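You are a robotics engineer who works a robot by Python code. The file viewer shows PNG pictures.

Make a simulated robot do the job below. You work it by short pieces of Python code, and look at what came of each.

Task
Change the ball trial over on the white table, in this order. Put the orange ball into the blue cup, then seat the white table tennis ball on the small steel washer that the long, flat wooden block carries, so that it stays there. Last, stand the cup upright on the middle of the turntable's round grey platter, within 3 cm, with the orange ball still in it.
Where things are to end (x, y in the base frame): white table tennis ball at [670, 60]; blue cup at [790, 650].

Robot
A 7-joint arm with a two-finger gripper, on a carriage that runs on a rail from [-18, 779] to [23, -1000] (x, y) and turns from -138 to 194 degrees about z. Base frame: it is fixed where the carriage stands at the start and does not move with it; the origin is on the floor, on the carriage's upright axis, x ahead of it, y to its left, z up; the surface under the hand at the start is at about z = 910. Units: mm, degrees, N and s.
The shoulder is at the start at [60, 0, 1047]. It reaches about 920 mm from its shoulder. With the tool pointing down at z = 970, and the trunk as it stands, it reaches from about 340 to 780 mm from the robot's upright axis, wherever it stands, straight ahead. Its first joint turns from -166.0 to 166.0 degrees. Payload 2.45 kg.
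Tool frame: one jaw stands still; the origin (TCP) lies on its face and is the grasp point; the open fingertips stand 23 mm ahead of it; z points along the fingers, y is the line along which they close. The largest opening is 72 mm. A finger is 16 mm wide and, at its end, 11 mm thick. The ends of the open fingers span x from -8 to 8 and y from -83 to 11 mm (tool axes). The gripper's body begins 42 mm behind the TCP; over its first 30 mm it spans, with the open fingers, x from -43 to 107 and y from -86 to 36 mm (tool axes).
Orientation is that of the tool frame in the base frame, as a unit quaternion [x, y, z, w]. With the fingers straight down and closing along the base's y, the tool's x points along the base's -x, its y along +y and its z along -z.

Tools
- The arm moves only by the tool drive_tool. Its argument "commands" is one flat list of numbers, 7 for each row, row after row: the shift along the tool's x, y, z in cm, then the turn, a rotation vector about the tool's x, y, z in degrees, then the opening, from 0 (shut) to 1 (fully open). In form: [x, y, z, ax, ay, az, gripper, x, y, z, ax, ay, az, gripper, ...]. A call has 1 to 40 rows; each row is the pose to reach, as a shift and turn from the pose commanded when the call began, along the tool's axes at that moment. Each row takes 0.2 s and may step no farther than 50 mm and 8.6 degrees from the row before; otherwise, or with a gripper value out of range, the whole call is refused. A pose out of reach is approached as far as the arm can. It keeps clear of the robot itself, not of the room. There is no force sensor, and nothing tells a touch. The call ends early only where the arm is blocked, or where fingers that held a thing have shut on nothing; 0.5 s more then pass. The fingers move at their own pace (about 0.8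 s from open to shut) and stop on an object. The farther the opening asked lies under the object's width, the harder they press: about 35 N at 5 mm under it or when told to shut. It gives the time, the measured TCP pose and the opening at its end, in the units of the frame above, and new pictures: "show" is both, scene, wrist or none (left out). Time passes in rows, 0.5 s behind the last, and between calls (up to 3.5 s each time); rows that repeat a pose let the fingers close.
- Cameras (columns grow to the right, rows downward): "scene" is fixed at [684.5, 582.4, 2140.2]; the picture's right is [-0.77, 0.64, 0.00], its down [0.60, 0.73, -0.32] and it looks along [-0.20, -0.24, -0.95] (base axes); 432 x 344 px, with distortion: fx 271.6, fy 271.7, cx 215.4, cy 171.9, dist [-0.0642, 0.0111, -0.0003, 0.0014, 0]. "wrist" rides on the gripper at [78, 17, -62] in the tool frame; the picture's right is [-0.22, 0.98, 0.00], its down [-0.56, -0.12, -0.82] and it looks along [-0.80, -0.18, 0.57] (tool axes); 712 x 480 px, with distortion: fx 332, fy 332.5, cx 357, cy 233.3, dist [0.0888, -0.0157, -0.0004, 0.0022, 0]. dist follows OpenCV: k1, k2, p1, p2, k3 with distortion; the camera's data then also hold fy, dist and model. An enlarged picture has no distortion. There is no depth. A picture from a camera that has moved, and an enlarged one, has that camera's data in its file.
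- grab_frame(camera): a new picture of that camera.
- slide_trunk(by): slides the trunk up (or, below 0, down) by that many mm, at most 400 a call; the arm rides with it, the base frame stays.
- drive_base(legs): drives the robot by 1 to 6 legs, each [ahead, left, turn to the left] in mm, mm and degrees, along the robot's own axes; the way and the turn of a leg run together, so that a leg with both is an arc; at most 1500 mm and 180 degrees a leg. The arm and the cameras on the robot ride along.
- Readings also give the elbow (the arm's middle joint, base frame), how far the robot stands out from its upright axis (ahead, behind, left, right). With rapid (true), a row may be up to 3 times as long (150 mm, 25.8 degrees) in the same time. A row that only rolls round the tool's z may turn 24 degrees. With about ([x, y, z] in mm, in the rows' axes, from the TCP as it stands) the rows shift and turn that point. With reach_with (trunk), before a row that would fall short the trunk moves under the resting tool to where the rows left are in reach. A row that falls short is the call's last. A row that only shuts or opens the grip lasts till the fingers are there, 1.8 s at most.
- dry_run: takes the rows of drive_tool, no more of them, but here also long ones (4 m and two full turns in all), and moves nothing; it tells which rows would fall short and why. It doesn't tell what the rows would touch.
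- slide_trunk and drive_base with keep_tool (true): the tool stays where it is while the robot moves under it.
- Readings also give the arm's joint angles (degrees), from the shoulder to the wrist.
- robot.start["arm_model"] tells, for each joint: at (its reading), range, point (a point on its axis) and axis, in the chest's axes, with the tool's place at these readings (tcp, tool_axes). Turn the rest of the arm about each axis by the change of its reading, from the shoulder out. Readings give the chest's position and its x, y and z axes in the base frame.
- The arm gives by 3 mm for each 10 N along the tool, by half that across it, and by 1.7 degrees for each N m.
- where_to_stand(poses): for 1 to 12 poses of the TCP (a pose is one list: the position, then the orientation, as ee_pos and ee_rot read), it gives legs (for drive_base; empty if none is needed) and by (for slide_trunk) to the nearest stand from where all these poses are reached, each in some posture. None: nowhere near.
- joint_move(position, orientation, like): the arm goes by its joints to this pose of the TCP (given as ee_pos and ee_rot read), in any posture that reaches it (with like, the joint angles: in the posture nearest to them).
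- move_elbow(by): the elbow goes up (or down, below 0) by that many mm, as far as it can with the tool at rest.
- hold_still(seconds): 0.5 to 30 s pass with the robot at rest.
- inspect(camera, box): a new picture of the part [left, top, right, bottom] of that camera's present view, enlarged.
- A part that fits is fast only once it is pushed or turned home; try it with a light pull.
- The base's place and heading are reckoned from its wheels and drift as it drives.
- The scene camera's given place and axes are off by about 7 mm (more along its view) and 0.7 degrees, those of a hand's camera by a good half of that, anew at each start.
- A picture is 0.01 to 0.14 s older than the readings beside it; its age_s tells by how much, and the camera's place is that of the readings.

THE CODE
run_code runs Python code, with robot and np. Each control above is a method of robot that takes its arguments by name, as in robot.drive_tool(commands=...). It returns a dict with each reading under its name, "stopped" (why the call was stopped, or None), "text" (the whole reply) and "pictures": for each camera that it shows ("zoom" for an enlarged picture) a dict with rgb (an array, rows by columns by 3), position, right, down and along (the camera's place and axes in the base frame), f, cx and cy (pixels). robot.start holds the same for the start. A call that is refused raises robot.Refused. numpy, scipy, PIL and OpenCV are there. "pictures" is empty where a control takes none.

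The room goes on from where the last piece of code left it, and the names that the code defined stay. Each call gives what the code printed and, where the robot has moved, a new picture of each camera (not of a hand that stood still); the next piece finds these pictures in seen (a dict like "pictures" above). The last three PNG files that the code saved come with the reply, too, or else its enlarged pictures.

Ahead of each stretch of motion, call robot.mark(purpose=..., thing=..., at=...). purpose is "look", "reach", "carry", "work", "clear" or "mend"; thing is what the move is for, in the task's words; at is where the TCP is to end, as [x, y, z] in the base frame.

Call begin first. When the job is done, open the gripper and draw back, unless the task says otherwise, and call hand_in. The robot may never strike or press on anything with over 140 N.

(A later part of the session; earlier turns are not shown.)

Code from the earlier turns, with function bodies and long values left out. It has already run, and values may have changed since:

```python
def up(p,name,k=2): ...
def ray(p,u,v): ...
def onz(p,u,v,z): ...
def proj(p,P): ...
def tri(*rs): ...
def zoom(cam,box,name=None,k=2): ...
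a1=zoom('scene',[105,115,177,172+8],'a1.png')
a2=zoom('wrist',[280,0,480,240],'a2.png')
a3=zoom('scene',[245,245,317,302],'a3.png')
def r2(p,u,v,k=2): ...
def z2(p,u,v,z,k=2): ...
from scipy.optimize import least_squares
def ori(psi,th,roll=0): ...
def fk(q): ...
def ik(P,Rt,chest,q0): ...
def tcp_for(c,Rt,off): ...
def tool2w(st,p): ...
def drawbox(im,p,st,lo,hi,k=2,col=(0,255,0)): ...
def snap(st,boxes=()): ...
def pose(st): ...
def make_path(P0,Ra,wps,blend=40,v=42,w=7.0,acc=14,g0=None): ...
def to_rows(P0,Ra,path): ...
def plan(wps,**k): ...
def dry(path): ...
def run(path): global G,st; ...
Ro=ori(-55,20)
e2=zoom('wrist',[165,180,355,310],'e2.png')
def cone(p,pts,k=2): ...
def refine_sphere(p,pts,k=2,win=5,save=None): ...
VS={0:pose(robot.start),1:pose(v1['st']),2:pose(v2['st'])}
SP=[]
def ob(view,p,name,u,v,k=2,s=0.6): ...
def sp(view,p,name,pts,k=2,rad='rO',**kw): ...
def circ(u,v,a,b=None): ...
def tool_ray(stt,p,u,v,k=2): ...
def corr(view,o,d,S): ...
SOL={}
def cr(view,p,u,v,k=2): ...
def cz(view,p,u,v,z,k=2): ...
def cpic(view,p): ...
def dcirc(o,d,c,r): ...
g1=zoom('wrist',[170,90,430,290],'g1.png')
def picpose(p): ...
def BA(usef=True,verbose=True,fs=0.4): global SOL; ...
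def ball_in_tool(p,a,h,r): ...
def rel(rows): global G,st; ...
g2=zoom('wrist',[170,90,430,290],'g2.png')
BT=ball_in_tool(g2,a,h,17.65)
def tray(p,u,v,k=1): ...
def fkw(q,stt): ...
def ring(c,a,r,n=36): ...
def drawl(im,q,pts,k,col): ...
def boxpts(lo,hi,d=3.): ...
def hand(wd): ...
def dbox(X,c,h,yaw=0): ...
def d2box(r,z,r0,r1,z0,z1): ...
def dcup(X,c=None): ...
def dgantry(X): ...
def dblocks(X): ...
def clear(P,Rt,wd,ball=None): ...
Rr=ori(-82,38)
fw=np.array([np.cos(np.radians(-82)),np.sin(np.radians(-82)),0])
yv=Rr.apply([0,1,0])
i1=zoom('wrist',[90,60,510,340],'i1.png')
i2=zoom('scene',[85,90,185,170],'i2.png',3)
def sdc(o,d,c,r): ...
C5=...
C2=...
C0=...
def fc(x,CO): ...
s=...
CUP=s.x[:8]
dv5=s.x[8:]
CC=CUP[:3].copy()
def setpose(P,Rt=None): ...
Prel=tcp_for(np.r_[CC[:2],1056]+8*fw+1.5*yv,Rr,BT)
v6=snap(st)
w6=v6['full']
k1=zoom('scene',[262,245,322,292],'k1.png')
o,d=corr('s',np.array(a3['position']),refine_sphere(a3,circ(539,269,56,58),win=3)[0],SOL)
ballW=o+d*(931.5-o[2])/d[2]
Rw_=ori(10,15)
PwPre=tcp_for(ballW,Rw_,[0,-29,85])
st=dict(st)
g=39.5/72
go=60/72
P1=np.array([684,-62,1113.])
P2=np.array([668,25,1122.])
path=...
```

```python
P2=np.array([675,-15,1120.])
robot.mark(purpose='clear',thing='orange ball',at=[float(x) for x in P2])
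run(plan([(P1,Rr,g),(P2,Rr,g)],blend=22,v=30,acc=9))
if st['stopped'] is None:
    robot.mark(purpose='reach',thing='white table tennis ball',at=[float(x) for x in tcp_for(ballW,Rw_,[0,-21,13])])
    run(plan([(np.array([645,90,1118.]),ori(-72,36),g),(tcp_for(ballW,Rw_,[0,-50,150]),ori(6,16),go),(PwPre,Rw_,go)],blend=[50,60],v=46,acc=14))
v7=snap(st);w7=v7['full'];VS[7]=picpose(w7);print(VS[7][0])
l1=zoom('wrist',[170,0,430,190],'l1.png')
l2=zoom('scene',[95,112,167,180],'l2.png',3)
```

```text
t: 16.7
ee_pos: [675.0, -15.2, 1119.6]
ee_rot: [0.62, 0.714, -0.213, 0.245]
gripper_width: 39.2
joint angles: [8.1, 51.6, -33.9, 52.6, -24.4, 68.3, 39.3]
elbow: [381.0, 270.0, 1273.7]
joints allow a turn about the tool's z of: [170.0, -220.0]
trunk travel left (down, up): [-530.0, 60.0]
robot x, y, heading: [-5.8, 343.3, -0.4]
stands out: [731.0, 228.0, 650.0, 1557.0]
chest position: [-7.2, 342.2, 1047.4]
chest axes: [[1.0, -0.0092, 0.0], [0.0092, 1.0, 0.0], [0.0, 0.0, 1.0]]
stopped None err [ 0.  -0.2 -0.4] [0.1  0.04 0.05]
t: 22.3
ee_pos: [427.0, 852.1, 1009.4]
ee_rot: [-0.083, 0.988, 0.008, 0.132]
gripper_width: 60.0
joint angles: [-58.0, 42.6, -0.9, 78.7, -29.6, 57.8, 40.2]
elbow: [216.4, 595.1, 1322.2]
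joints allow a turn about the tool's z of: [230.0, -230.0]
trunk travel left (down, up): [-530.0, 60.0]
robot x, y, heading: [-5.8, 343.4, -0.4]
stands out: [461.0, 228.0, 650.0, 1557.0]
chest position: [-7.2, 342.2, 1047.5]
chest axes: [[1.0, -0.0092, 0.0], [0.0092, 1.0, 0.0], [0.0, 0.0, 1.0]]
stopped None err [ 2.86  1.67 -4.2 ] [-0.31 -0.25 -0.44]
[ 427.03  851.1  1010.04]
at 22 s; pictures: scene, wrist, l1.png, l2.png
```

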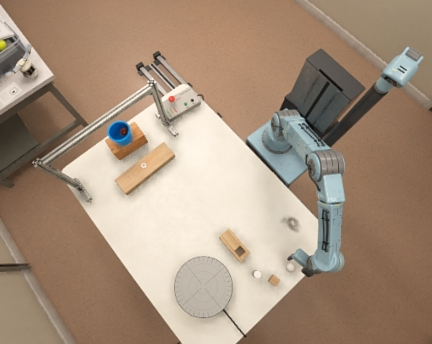

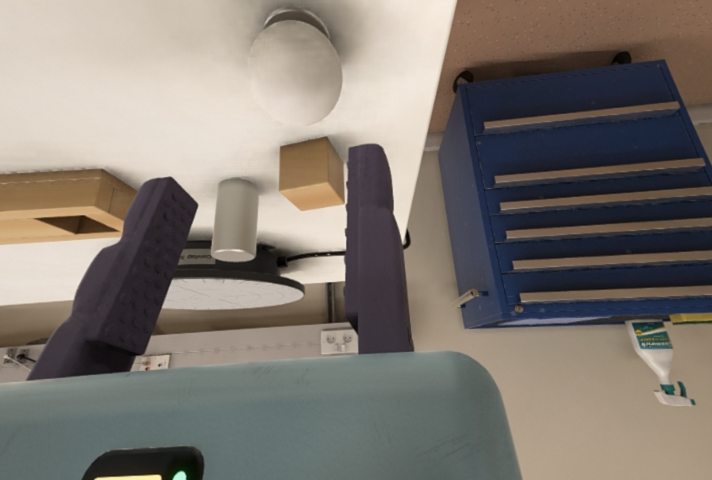

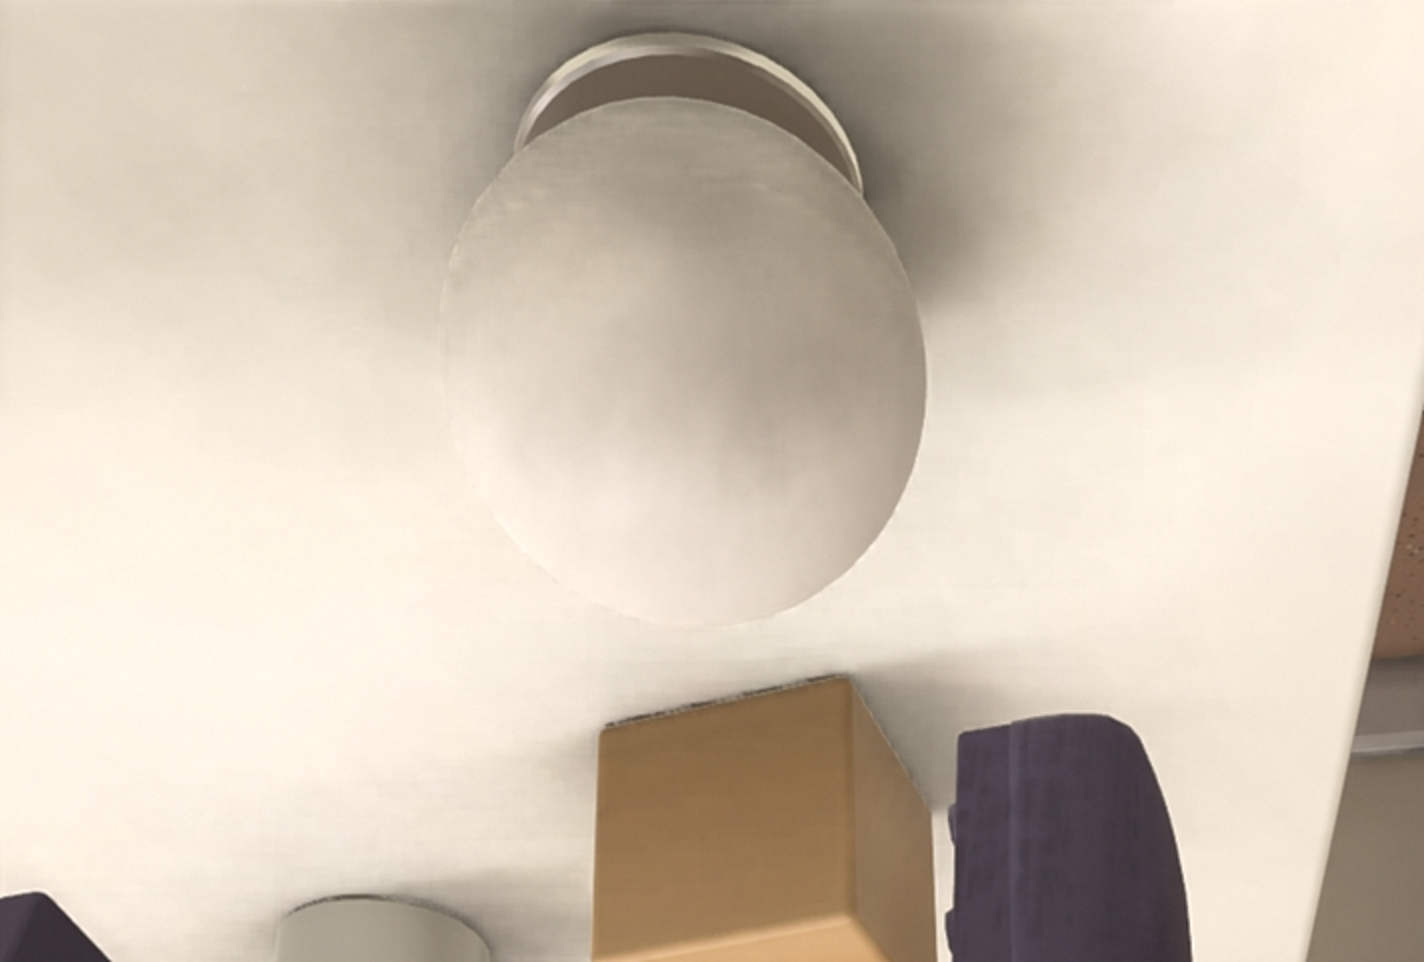

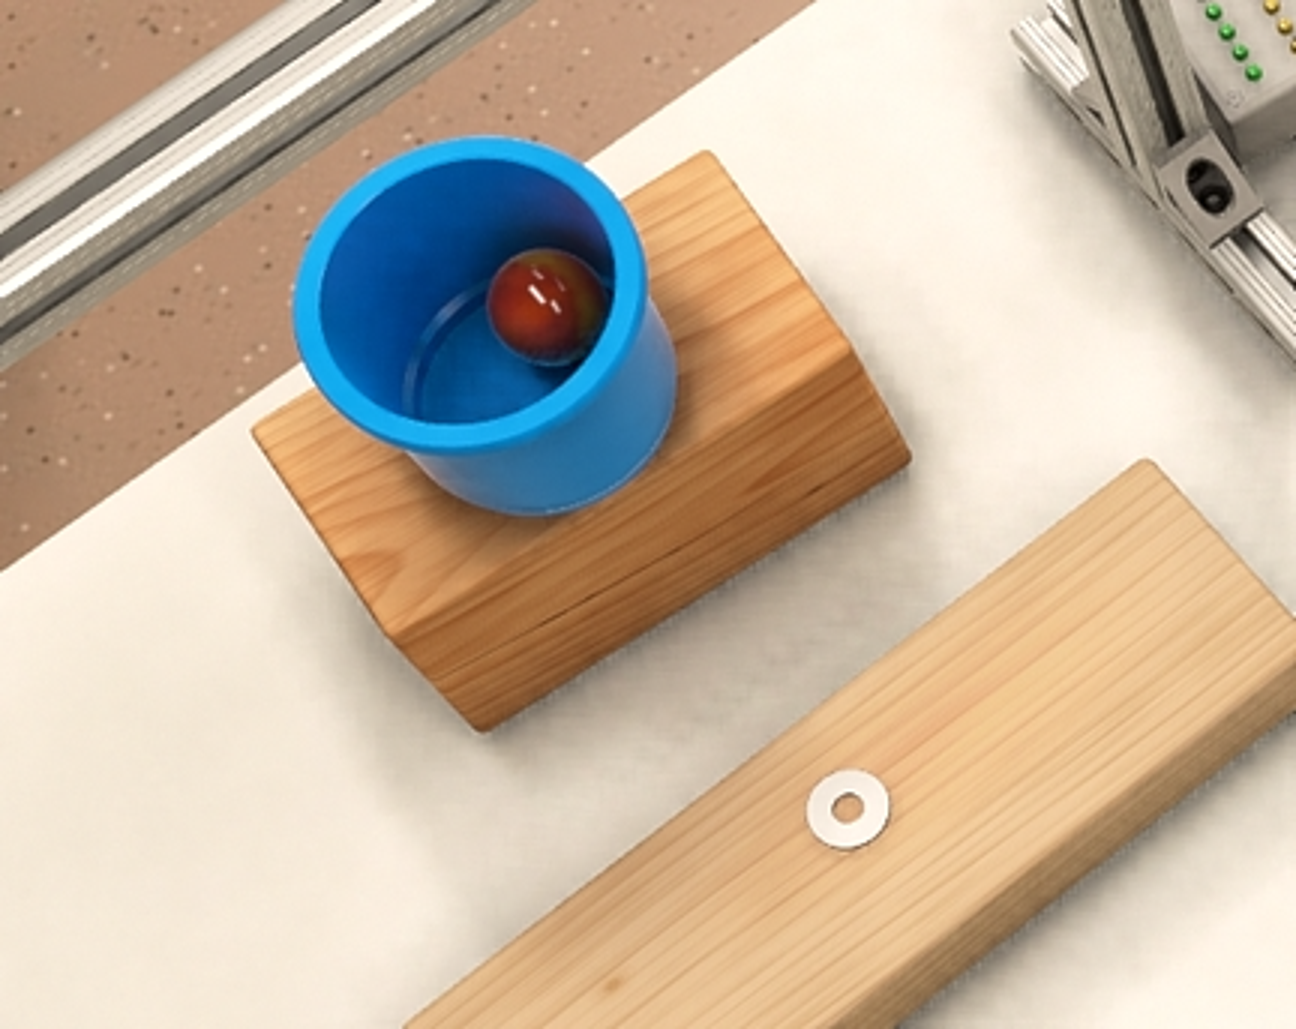

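```python
pts=[(660,96),(520,150),(450,260),(442,340),(500,525),(600,603),(715,627),(840,570),(915,450),(927,370),(900,262),(800,137)]
a,h=cone(l1,pts);print(ball_in_tool(l1,a,h,20))
a,h=sp(7,l1,'W',pts,rad='rW',win=4,save='ov.png');print(ball_in_tool(l1,a,h,20),VS[7][0]+VS[7][1].apply(ball_in_tool(l1,a,h,20)))
sp('s',k1,'W',circ(408,324,68,69),rad='rW',win=3);SP.pop()
l3=zoom('wrist',[160,125,360,320],'l3.png')
```

```text
[  0.63 -27.19  82.32]
[  0.87 -27.05  81.7 ] [451.72 827.19 931.13]
at 22 s; pictures: ov.png, l3.png
```

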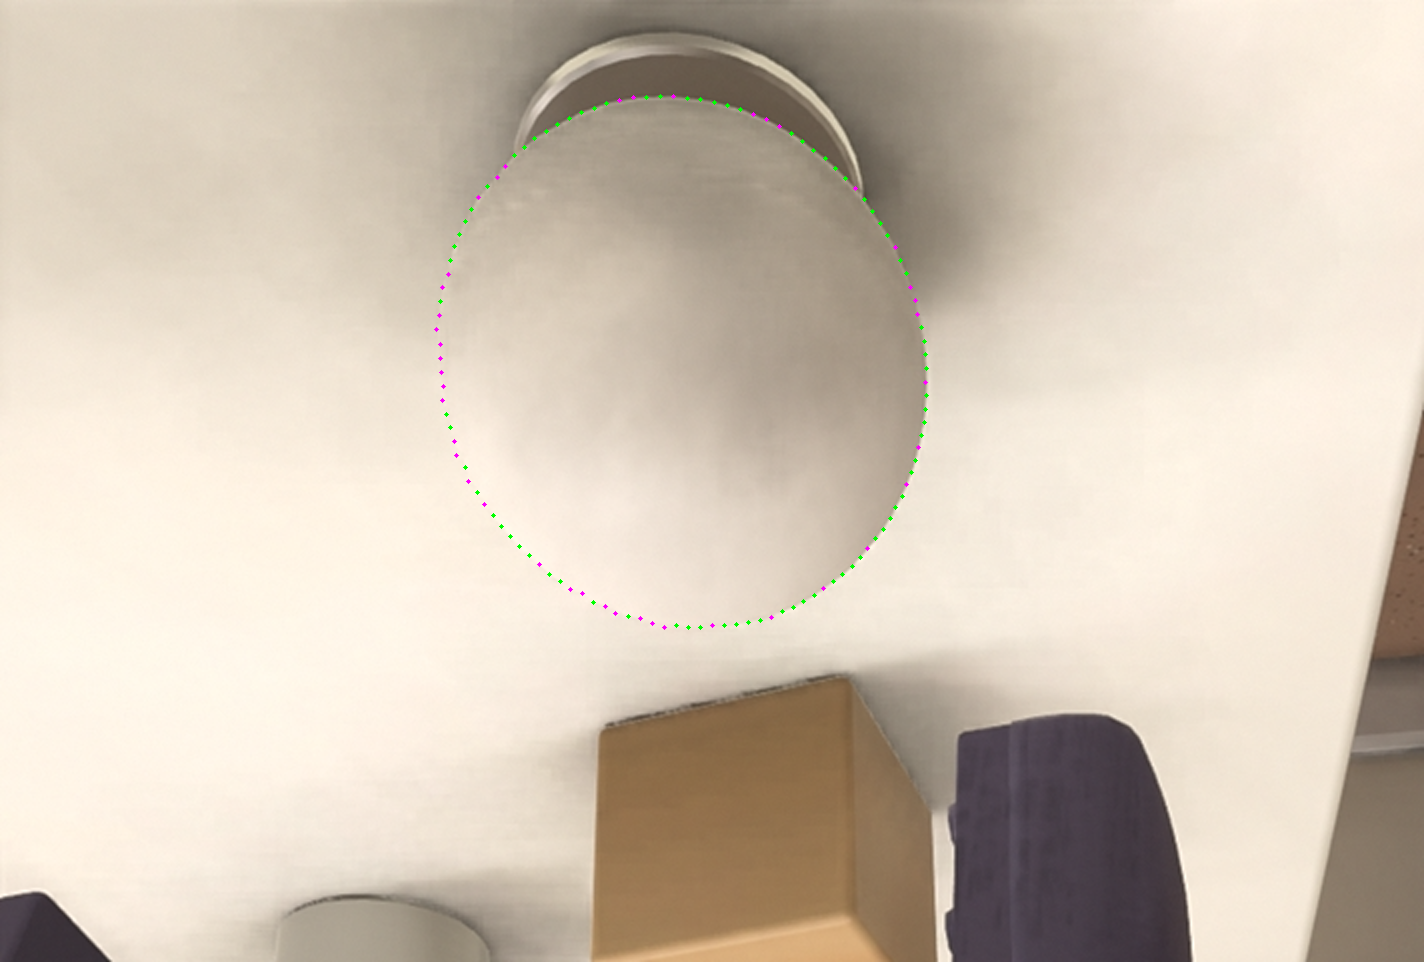

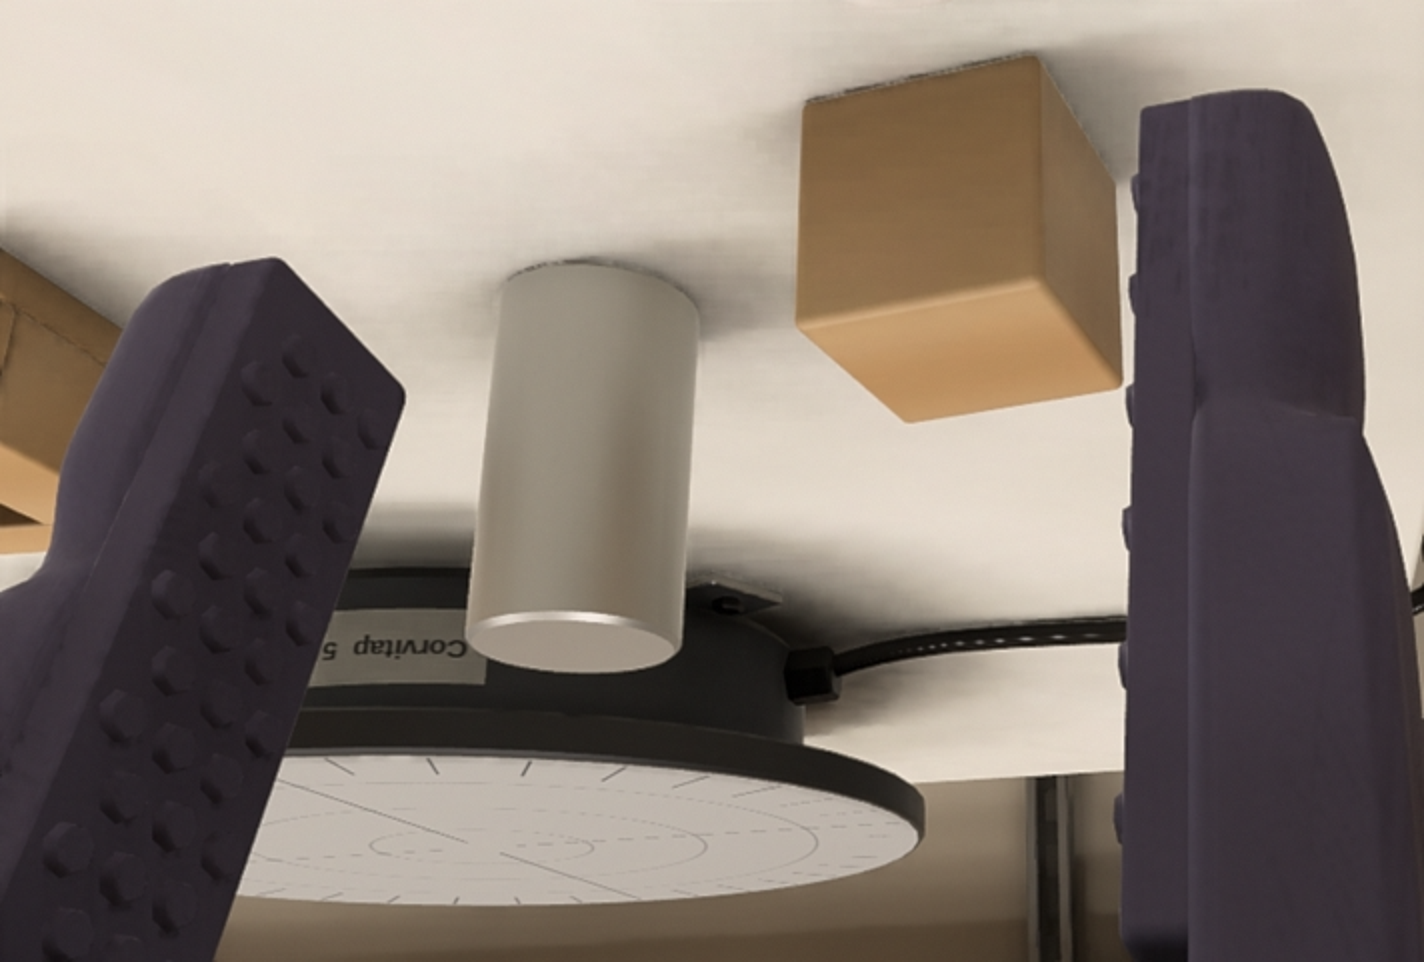

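```python
ob(7,l3,'plat',484,847,s=.5)
ob(7,l3,'cyl',575,647,s=.5);ob('s',a3,'cyl',153,345,s=.5)
ob(7,l3,'cu1',907,424,s=.5);ob('s',k1,'cu1',105,522,s=.6)
ob(7,l3,'cu2',1125,387,s=.5);ob('s',k1,'cu2',200,597,s=.6)
BA(True,['wp','wr','pad','O','rO','rW','W','plat','cyl','v7','knot','STn+','STf+','STf-'])
bw=ball_in_tool(l1,a,h,SOL['rW'][0]);print(bw)
tgt=np.array([0,-22,13.]);d=bw-tgt
P0,Ra=pose(st)
robot.mark(purpose='reach',thing='white table tennis ball',at=[float(x) for x in P0+Ra.apply(d)])
run(plan([(P0+Ra.apply(bw-[0,-26.5,28]),Ra,go),(P0+Ra.apply(d),Ra,56/72)],blend=10,v=24,acc=8))
v8=snap(st);m1=zoom('wrist',[170,90,430,290],'m1.png');VS[8]=picpose(m1)
```

```text
cost 14.396049547069886 312
wp [-2.34 -0.07  3.92] +- [0.76 0.47 0.87]
wr [ 0.04 -0.38 -0.17] +- [0.12 0.16 0.15]
pad [ 7.37 22.95 30.56  0.04] +- [0.22 0.4  0.7  0.26]
rO [17.71] +- [0.11]
rW [19.97] +- [0.21]
v7 [-0.03 -0.08  0.32 -0.05 -0.06  0.05] +- [0.87 0.84 0.87 0.15 0.15 0.11]
O [671.55  55.9  967.11] +- [0.77 1.28 1.05]
knot [760.82  57.4  948.6 ] +- [0.98 1.44 1.23]
STn+ [584.66 -46.69 997.66] +- [1.15 1.7  1.68]
STf+ [748.16 -54.72 997.96] +- [1.78 2.29 2.21]
STf- [ 744.5  -141.75  998.3 ] +- [1.29 2.27 1.88]
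plat [783.99 646.   965.24] +- [1.6 1.5 1.6]
W [451.67 826.93 931.59] +- [1.83 1.05 1.66]
cyl [582.32 750.94 971.14] +- [1.77 1.23 1.34]
[  0.94 -27.11  81.6 ]
t: 23.7
ee_pos: [445.1, 847.3, 941.3]
ee_rot: [-0.087, 0.987, 0.006, 0.132]
gripper_width: 57.5
joint angles: [-56.6, 48.2, -1.1, 80.2, -28.2, 49.1, 43.0]
elbow: [237.0, 611.9, 1290.4]
joints allow a turn about the tool's z of: [210.0, -230.0]
trunk travel left (down, up): [-530.0, 60.0]
robot x, y, heading: [-5.8, 343.4, -0.4]
stands out: [478.0, 228.0, 650.0, 1557.0]
chest position: [-7.1, 342.3, 1047.5]
chest axes: [[1.0, -0.0092, -0.0001], [0.0092, 1.0, 0.0], [0.0001, 0.0, 1.0]]
stopped None err [ 0.35 -2.19 -1.68] [-0.29 -0.04  0.43]
at 24 s; pictures: scene, wrist, m1.png
```

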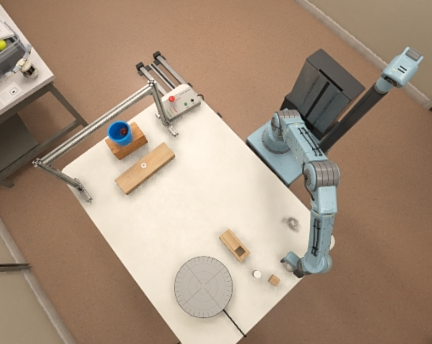

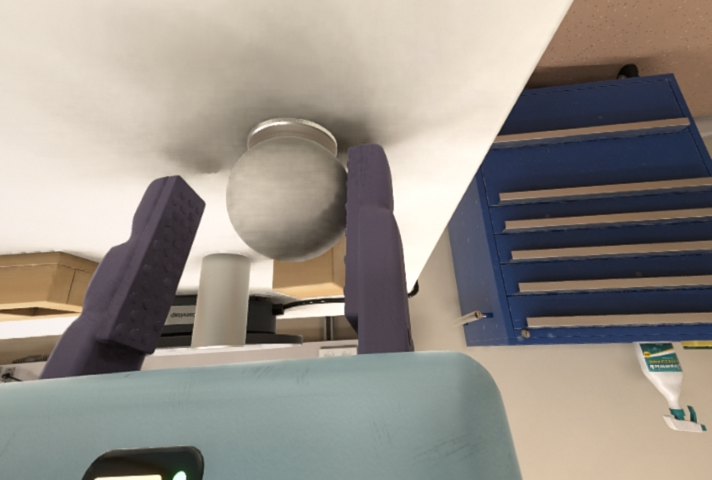

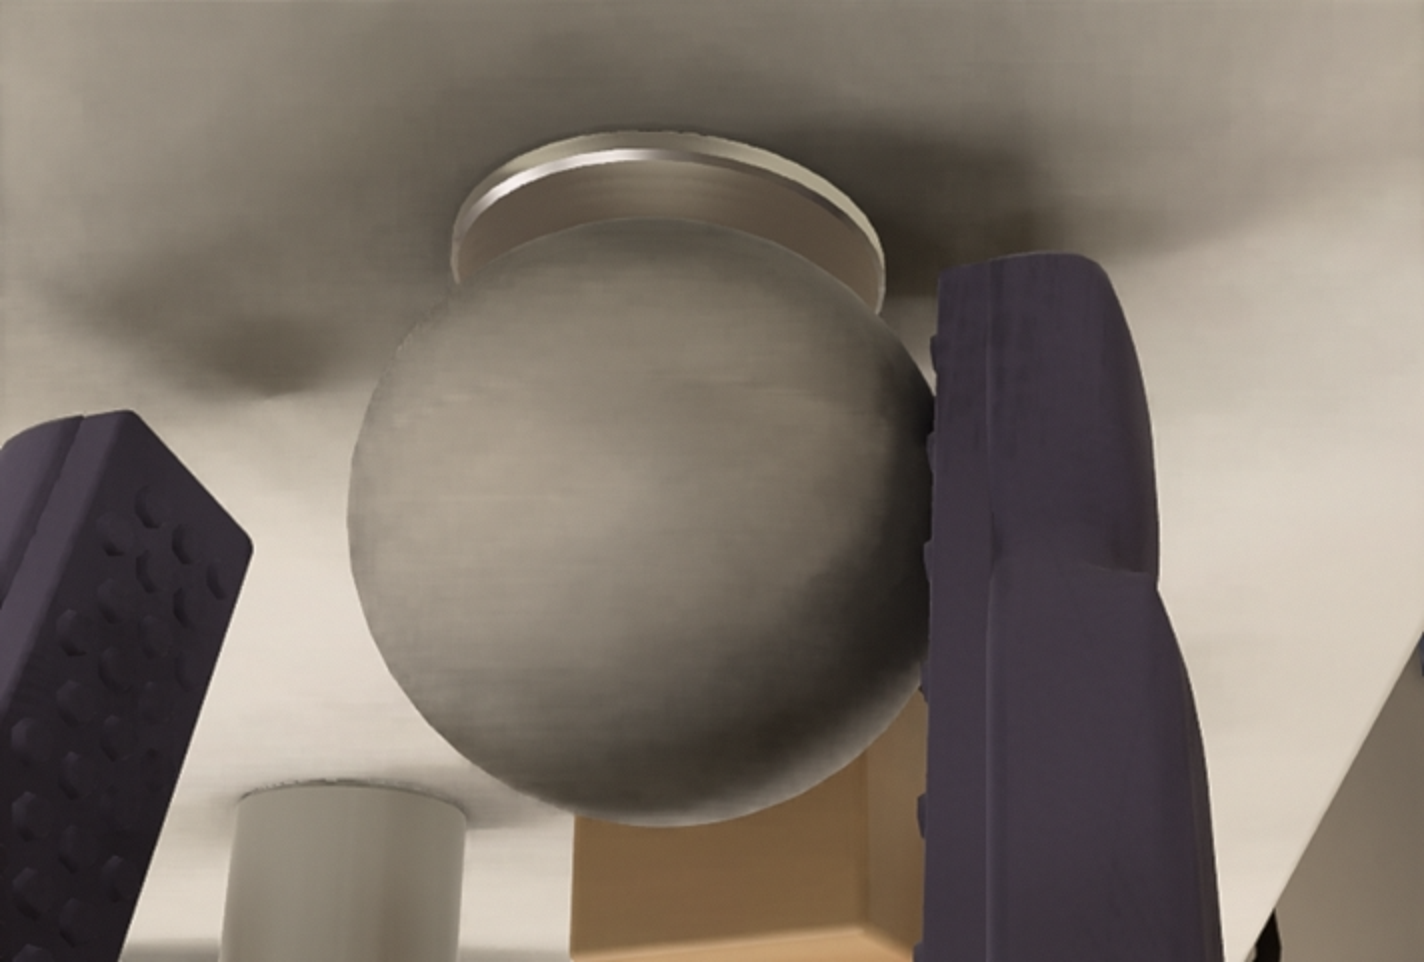

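```python
wpts=[(660,217),(460,290),(348,520),(440,738),(665,827),(860,757),(880,316),(915,695),(385,380)]
a,h=refine_sphere(m1,wpts,win=4);bw=ball_in_tool(m1,a,h,20);print(bw,VS[8][0]+VS[8][1].apply(bw))
if abs(bw[0])<2.5 and -23<bw[1]<-19.5:
    sp(8,m1,'W',wpts,rad='rW',win=4)
    rel([[0,0,0,0,0,0,37.3/72]])
    v9=snap(st);m2=zoom('wrist',[170,90,430,290],'m2.png');VS[9]=picpose(m2)
    a,h=refine_sphere(m2,[(u+10,v) for u,v in wpts],win=10);print(ball_in_tool(m2,a,h,20))
```

```text
[ -1.07 -22.11  13.09] [451.36 826.39 929.95]
t: 24.6
ee_pos: [445.1, 847.2, 941.6]
ee_rot: [-0.087, 0.987, 0.006, 0.132]
gripper_width: 38.3
joint angles: [-56.6, 48.2, -1.1, 80.2, -28.2, 49.1, 43.0]
elbow: [237.0, 611.9, 1290.4]
joints allow a turn about the tool's z of: [210.0, -230.0]
trunk travel left (down, up): [-530.0, 60.0]
robot x, y, heading: [-5.8, 343.3, -0.4]
stands out: [478.0, 228.0, 650.0, 1557.0]
chest position: [-7.1, 342.2, 1047.5]
chest axes: [[1.0, -0.0092, 0.0], [0.0092, 1.0, 0.0], [0.0, 0.0, 1.0]] 
stopped None
[ -0.92 -21.46  13.21]
at 25 s; pictures: scene, wrist, m2.png
```

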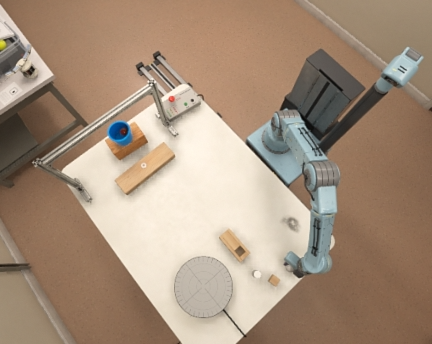

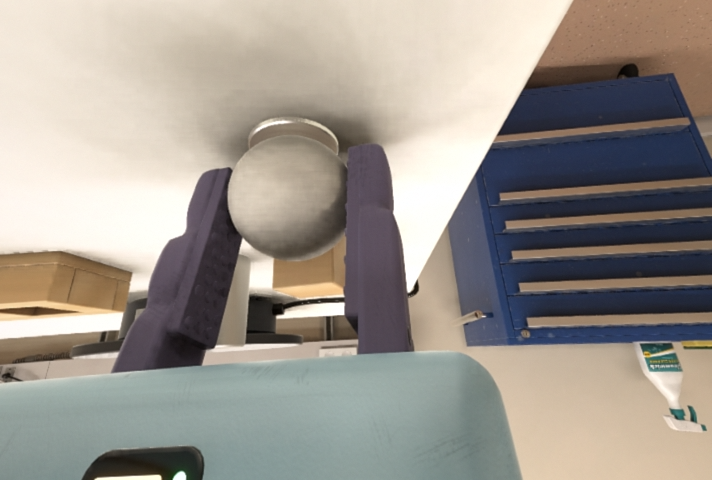

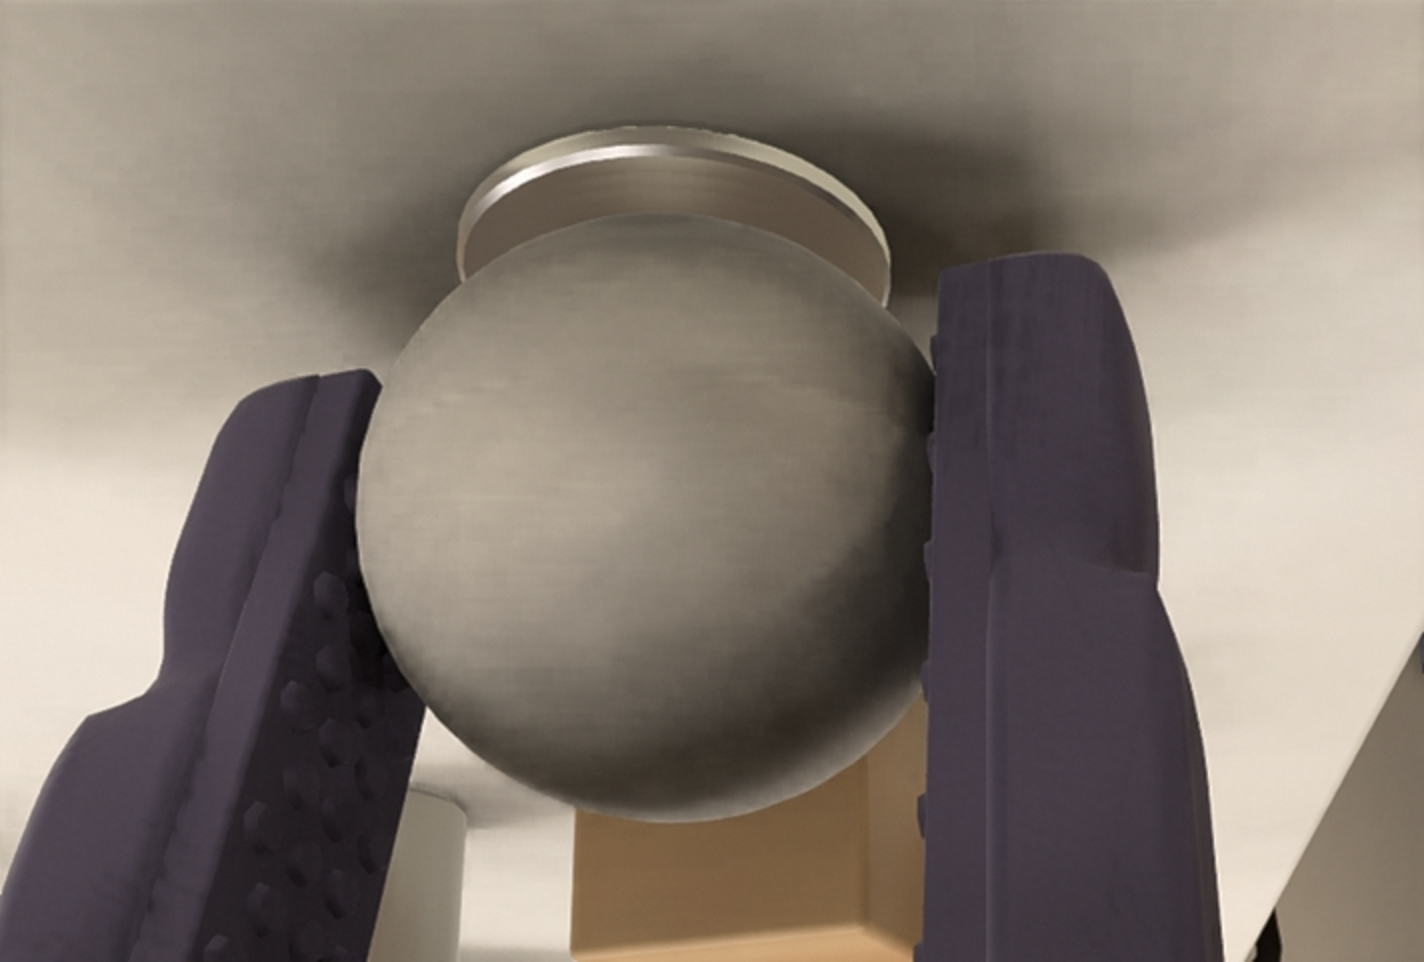

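```python
BA(True,['wp','wr','O','rO','rW','W','plat','knot'])
aO,hO=refine_sphere(g2,circ(702,518,272,270),win=8);BT=ball_in_tool(g2,aO,hO,SOL['rO'][0])
aW,hW=refine_sphere(m2,[(u+10,v) for u,v in wpts],win=10);BW=ball_in_tool(m2,aW,hW,SOL['rW'][0]);print(BT,BW)
for p,uv in [(g2,(432,358)),(m2,(369,368)),(m1,(133,409))]:
    o,d=tray(p,*uv,2);print(o+d*(7.37-o[0])/d[0])
seat=np.array([671.5,56.5,967.2+2.4])
g=37.3/72
Phov=tcp_for(seat+[0,0,22],Ro,BW)
P0,Ra=pose(st)
path=plan([(P0+[0,-5,105],Ra,g),(Phov+[-8,25,65],Ro,g),(Phov,Ro,g)],blend=[75,58],v=46,acc=11)
for P,Rt,gg in path[:6]+path[-7:]: print(P,clear(P,Rt,40,(BW,20)))
dry(path)
```

```text
cost 15.141594586423224 328
wp [-2.5  -0.1   4.12] +- [0.74 0.47 0.85]
wr [ 0.07 -0.38 -0.15] +- [0.11 0.15 0.15]
rO [17.71] +- [0.11]
rW [20.04] +- [0.19]
O [671.55  55.55 967.02] +- [0.76 1.23 1.04]
knot [760.81  56.99 948.47] +- [0.97 1.37 1.22]
plat [784.23 645.49 964.66] +- [1.42 1.37 1.51]
W [452.01 826.56 930.43] +- [1.6  0.82 1.28]
[ -0.88 -18.96  12.83] [ -1.23 -21.64  13.53]
[  7.37 -37.05  23.81]
[  7.37 -41.8   23.9 ]
[  7.37 -60.09  23.83]
[445.1  846.94 947.07] {'cup_fix': 916.2, 'cup_mov': 862.4, 'cup_body': 828.4, 'cup_cam': 924.1, 'beam': 817.6, 'blocks': 660.9, 'ball_cup': 879.7}
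[445.1  846.16 963.46] {'cup_fix': 914.2, 'cup_mov': 860.4, 'cup_body': 826.9, 'cup_cam': 922.5, 'beam': 816.8, 'blocks': 661.2, 'ball_cup': 877.1}
[445.46 843.75 989.61] {'cup_fix': 910.4, 'cup_mov': 856.5, 'cup_body': 823.7, 'cup_cam': 918.9, 'beam': 814.4, 'blocks': 661.3, 'ball_cup': 871.7}
[ 448.38  833.07 1018.38] {'cup_fix': 898.4, 'cup_mov': 844.6, 'cup_body': 812.1, 'cup_cam': 907.9, 'beam': 804.1, 'blocks': 654.9, 'ball_cup': 858.1}
[ 455.68  808.74 1040.29] {'cup_fix': 872.1, 'cup_mov': 818.4, 'cup_body': 786.9, 'cup_cam': 885.0, 'beam': 780.6, 'blocks': 635.3, 'ball_cup': 831.4}
[ 467.2   771.62 1048.71] {'cup_fix': 832.4, 'cup_mov': 779.4, 'cup_body': 748.5, 'cup_cam': 850.6, 'beam': 745.1, 'blocks': 601.6, 'ball_cup': 792.2}
[ 645.35  202.64 1065.78] {'cup_fix': 232.1, 'cup_mov': 201.1, 'cup_body': 195.5, 'cup_cam': 310.0, 'beam': 218.8, 'blocks': 109.2, 'ball_cup': 205.3}
[ 659.06  158.87 1067.09] {'cup_fix': 187.4, 'cup_mov': 158.1, 'cup_body': 156.3, 'cup_cam': 267.3, 'beam': 182.2, 'blocks': 95.3, 'ball_cup': 161.2}
[ 671.39  119.53 1061.62] {'cup_fix': 149.1, 'cup_mov': 120.7, 'cup_body': 119.6, 'cup_cam': 228.3, 'beam': 154.0, 'blocks': 87.9, 'ball_cup': 122.7}
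[ 679.19   94.77 1043.87] {'cup_fix': 129.7, 'cup_mov': 100.5, 'cup_body': 92.4, 'cup_cam': 203.5, 'beam': 147.3, 'blocks': 70.0, 'ball_cup': 102.4}
[ 683.34   81.7  1023.8 ] {'cup_fix': 117.4, 'cup_mov': 87.3, 'cup_body': 77.9, 'cup_cam': 191.7, 'beam': 138.8, 'blocks': 50.0, 'ball_cup': 91.0}
[ 685.29   75.6  1008.97] {'cup_fix': 112.0, 'cup_mov': 81.5, 'cup_body': 72.7, 'cup_cam': 187.9, 'beam': 135.3, 'blocks': 35.2, 'ball_cup': 85.0}
[ 685.91   73.65 1003.9 ] {'cup_fix': 110.7, 'cup_mov': 80.2, 'cup_body': 71.7, 'cup_cam': 187.1, 'beam': 134.6, 'blocks': 30.1, 'ball_cup': 83.3}
25 every row is in reach
at 25 s; pictures: scene, wrist
```

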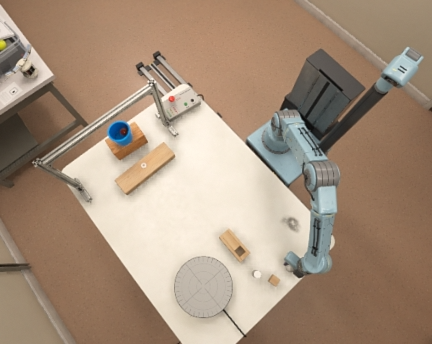

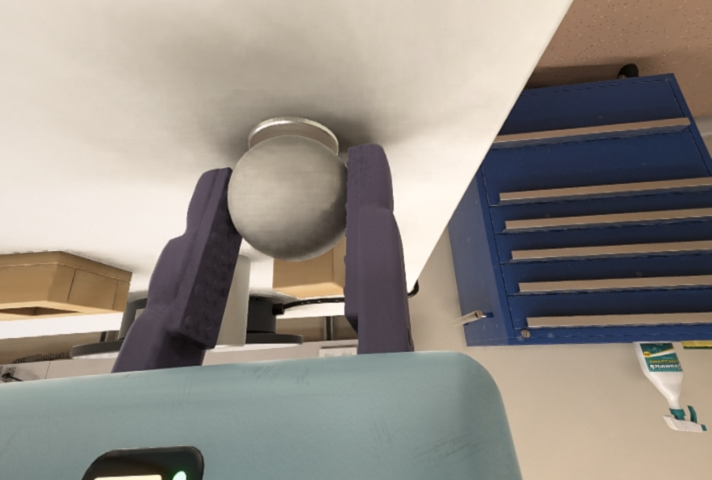

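```python
robot.mark(purpose='carry',thing='white table tennis ball',at=[float(x) for x in tcp_for(seat,Ro,BW)])
run(path)
v10=snap(st);n1=zoom('wrist',[170,40,430,280],'n1.png');VS[10]=picpose(n1);print(VS[10][0])
n2=zoom('wrist',[230,50,370,160],'n2.png')
```

```text
t: 30.1
ee_pos: [680.4, 74.9, 998.9]
ee_rot: [0.456, 0.873, -0.079, 0.152]
gripper_width: 38.3
joint angles: [10.7, 49.2, -17.3, 69.9, -11.2, 53.1, 18.6]
elbow: [372.9, 266.0, 1283.5]
joints allow a turn about the tool's z of: [210.0, -210.0]
trunk travel left (down, up): [-530.0, 60.0]
robot x, y, heading: [-5.8, 343.3, -0.4]
stands out: [719.0, 228.0, 650.0, 1557.0]
chest position: [-7.2, 342.3, 1047.5]
chest axes: [[1.0, -0.0092, 0.0001], [0.0092, 1.0, 0.0], [-0.0001, 0.0, 1.0]]
stopped None err [-5.51  1.25 -5.  ] [ 0.24  0.12 -0.15]
[681.97  74.19 998.23]
at 30 s; pictures: scene, wrist, n1.png, n2.png
```

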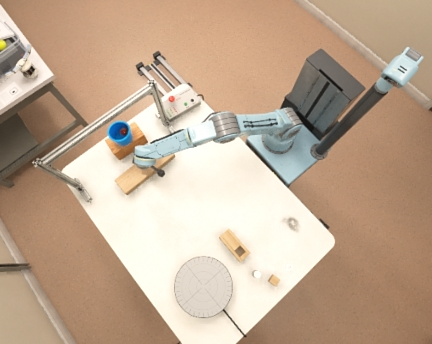

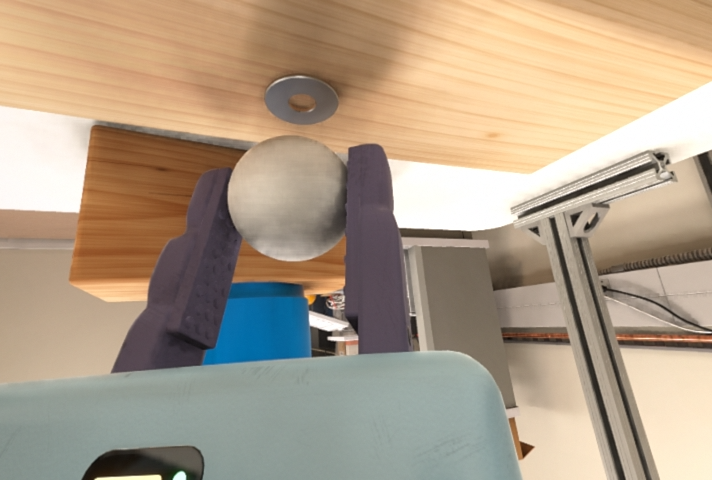

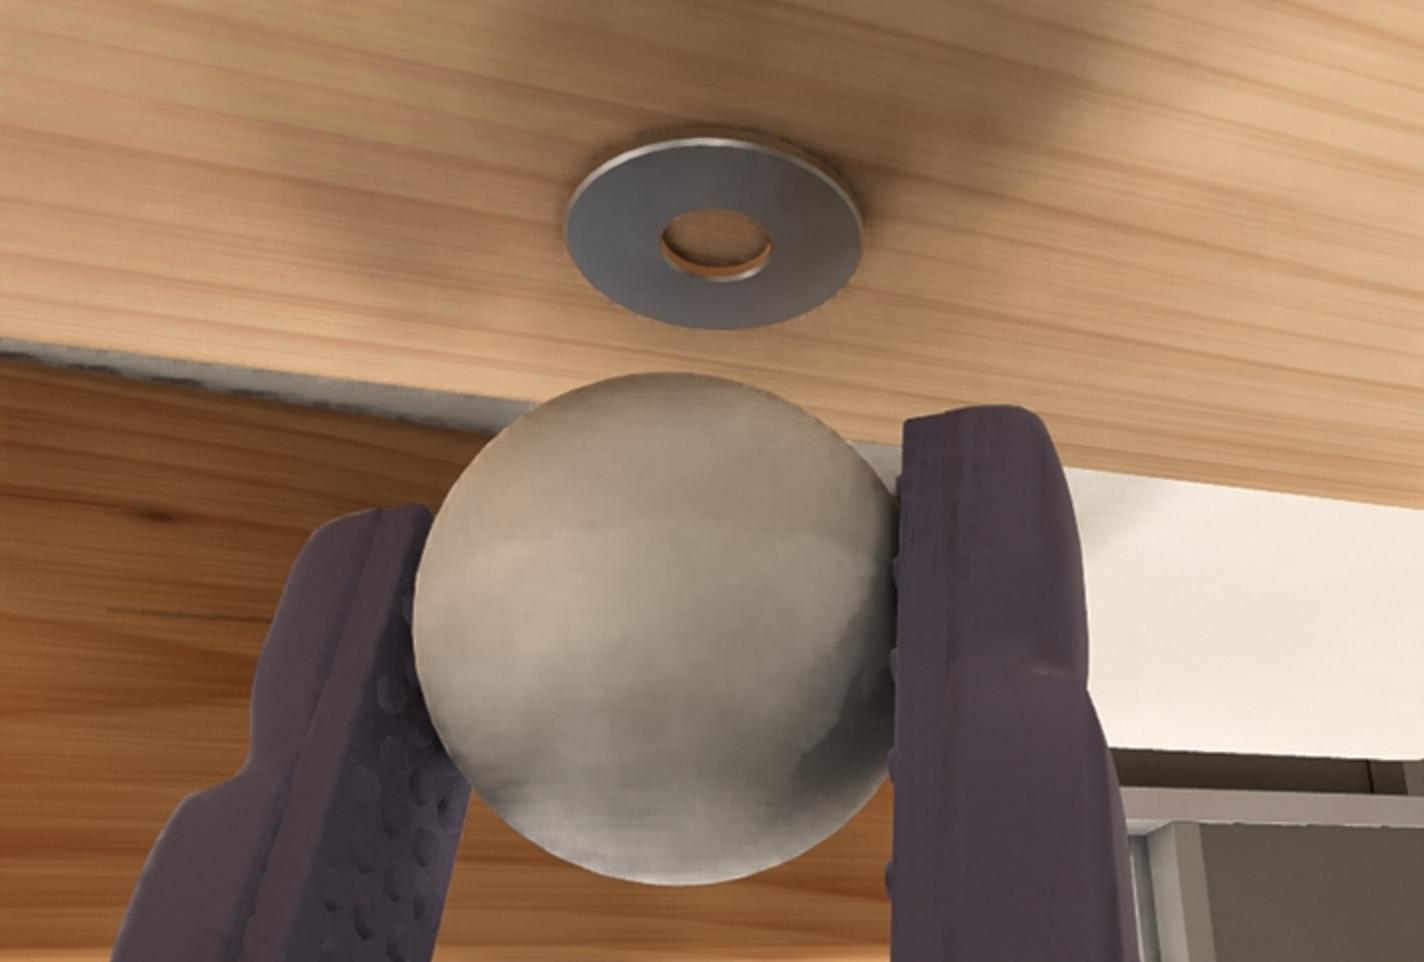

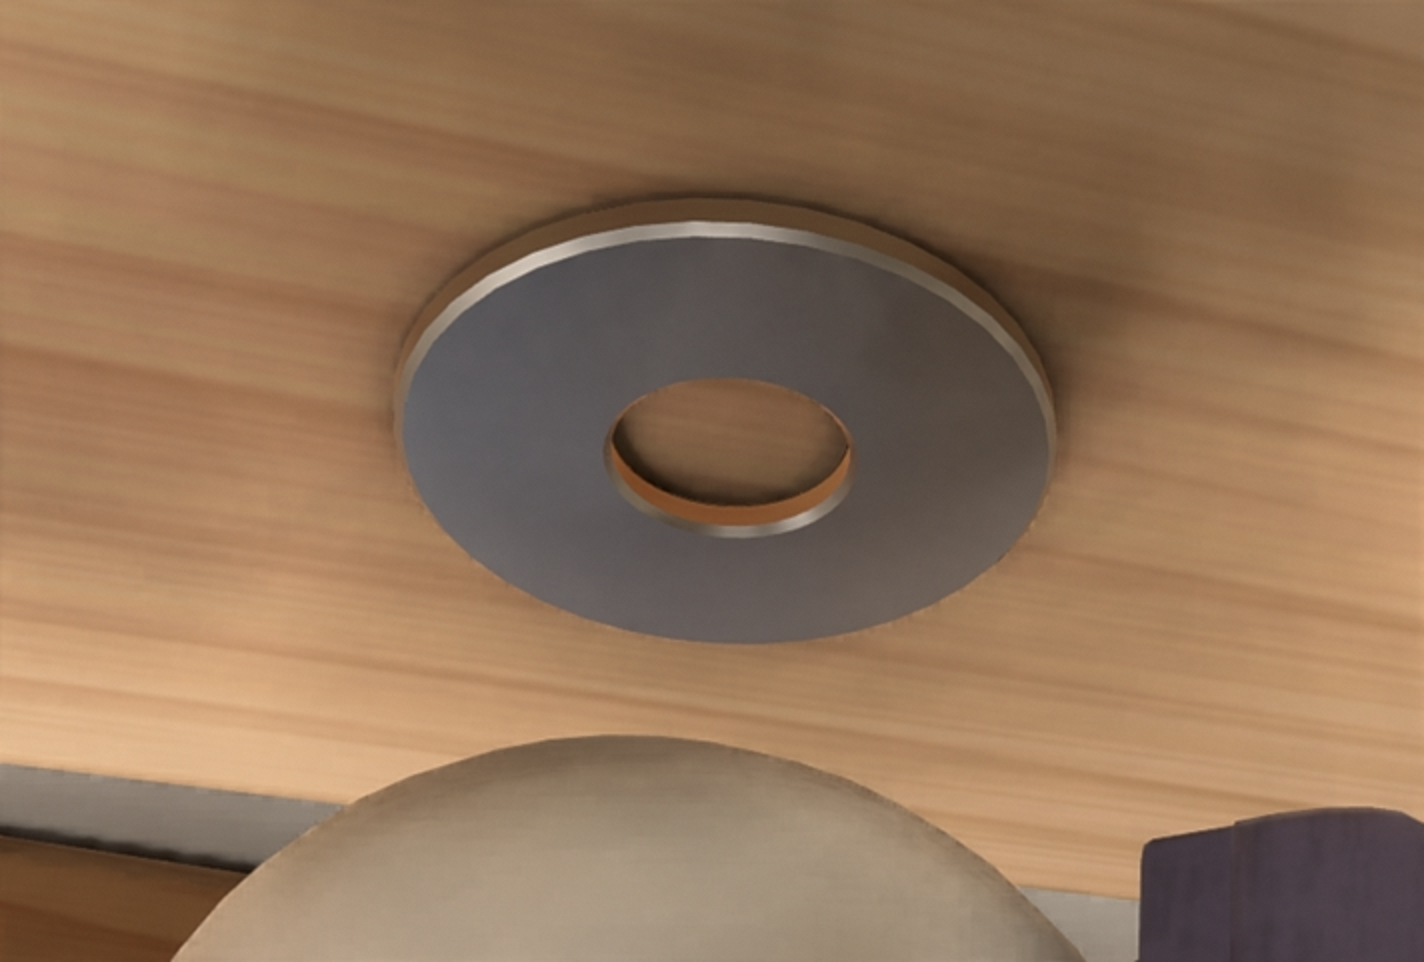

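```python
def fitcirc(pts):
    pts=np.array(pts)[:,:2];A=np.c_[2*pts,np.ones(len(pts))];s_=np.linalg.lstsq(A,(pts**2).sum(1),rcond=None)[0];r=np.sqrt(s_[2]+s_[0]**2+s_[1]**2)
    return s_[:2],r,np.abs(np.linalg.norm(pts-s_[:2],axis=1)-r).max()
def plane_pts(p,uvs,z,k=2):
    Rt=picpose(p)[1];out=[]
    for u,v in uvs:
        o,d=tray(p,u,v,k);o=Rt.apply(o);d=Rt.apply(d);out.append(o+d*(z-o[2])/d[2])
    return np.array(out)
rO=SOL['rO'][0];rW=SOL['rW'][0]
a,h=refine_sphere(g1,circ(634,456,281,279),win=8);b3_=VS[3][1].apply(ball_in_tool(g1,a,h,rO));b4_=VS[4][1].apply(BT)
for p,b,uvs in [(g1,b3_,[(443,205),(455,177),(500,141),(560,122),(620,118),(700,127),(770,156),(815,195),(829,230),(450,235)]),(g2,b4_,[(511,275),(525,245),(570,213),(630,194),(700,190),(770,200),(840,228),(878,262),(887,290),(520,303)])]:
    Q=plane_pts(p,uvs,b[2]-np.sqrt(rO**2-5.1**2));print(b,fitcirc(Q),np.linalg.norm(Q[:,:2]-b[:2],axis=1))
outer=[(404,432),(425,355),(500,287),(600,247),(710,237),(820,251),(930,292),(1010,358),(1048,447),(1010,545),(900,617),(745,644),(600,624),(480,566),(425,503)]
inner=[(602,455),(730,377),(858,455),(735,539),(650,516),(820,513),(650,393),(810,396)]
aW,hW=refine_sphere(n1,[(678,372),(413,615),(680,886),(480,458),(850,440),(470,782),(860,812)],win=5);BW=ball_in_tool(n1,aW,hW,rW);bw=VS[10][1].apply(BW);print('ball',BW,bw)
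for z in (-47,-48,-49,-50):print(z,fitcirc(plane_pts(n2,outer,z)),fitcirc(plane_pts(n2,inner,z)))
```

```text
[-17.28 -13.93 -14.95] (array([-17.3 , -13.94]), np.float64(12.648931764144494), np.float64(0.17168365644924322)) [12.69 12.62 12.68 12.75 12.66 12.69 12.46 12.53 12.79 12.62]
[-12.7  -15.11 -11.64] (array([-12.83, -15.26]), np.float64(12.650205545401338), np.float64(0.18048896041315743)) [12.85 12.73 12.66 12.74 12.6  12.4  12.27 12.43 12.63 12.74]
ball [ -1.22 -21.67  13.51] [-14.48 -17.07 -12.35]
-47 (array([-11.13, -14.54]), np.float64(12.340514963191964), np.float64(0.09184928814938687)) (array([-11.13, -14.47]), np.float64(4.900404584853713), np.float64(0.16400889543262842))
-48 (array([-10.76, -15.85]), np.float64(12.504517151305315), np.float64(0.09306994095665821)) (array([-10.76, -15.78]), np.float64(4.96552966893273), np.float64(0.16618853038311698))
-49 (array([-10.4 , -17.16]), np.float64(12.668519339418662), np.float64(0.09429059376392424)) (array([-10.4 , -17.08]), np.float64(5.030654753011819), np.float64(0.1683681653336473))
-50 (array([-10.03, -18.46]), np.float64(12.832521527532), np.float64(0.09551124657120091)) (array([-10.03, -18.39]), np.float64(5.09577983709084), np.float64(0.17054780028411543))
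at 30 s; pictures: none, as the robot has not moved
```

```python
P0,Ra=pose(st)
run(plan([(P0+[3.8,0.1,-9],Ra,g),(P0+[4.0,0.1,-16.5],Ra,g)],blend=5,v=9,acc=3.5))
v11=snap(st);p1=zoom('wrist',[170,90,430,290],'p1.png');VS[11]=picpose(p1);print(VS[11][0])
p2=zoom('wrist',[225,90,365,190],'p2.png')
```

```text
t: 31.5
ee_pos: [687.5, 75.6, 984.3]
ee_rot: [0.456, 0.873, -0.08, 0.152]
gripper_width: 38.3
joint angles: [10.7, 51.1, -17.1, 69.1, -10.8, 52.0, 19.4]
elbow: [381.1, 267.3, 1273.3]
joints allow a turn about the tool's z of: [200.0, -220.0]
trunk travel left (down, up): [-530.0, 60.0]
robot x, y, heading: [-5.8, 343.4, -0.4]
stands out: [726.0, 228.0, 650.0, 1557.0]
chest position: [-7.1, 342.3, 1047.5]
chest axes: [[1.0, -0.0092, 0.0], [0.0092, 1.0, -0.0001], [0.0, 0.0001, 1.0]]
stopped None err [3.1 0.6 1.9] [-0.1   0.05 -0.02]
[688.5   74.87 981.88]
at 31 s; pictures: scene, wrist, p1.png, p2.png
```

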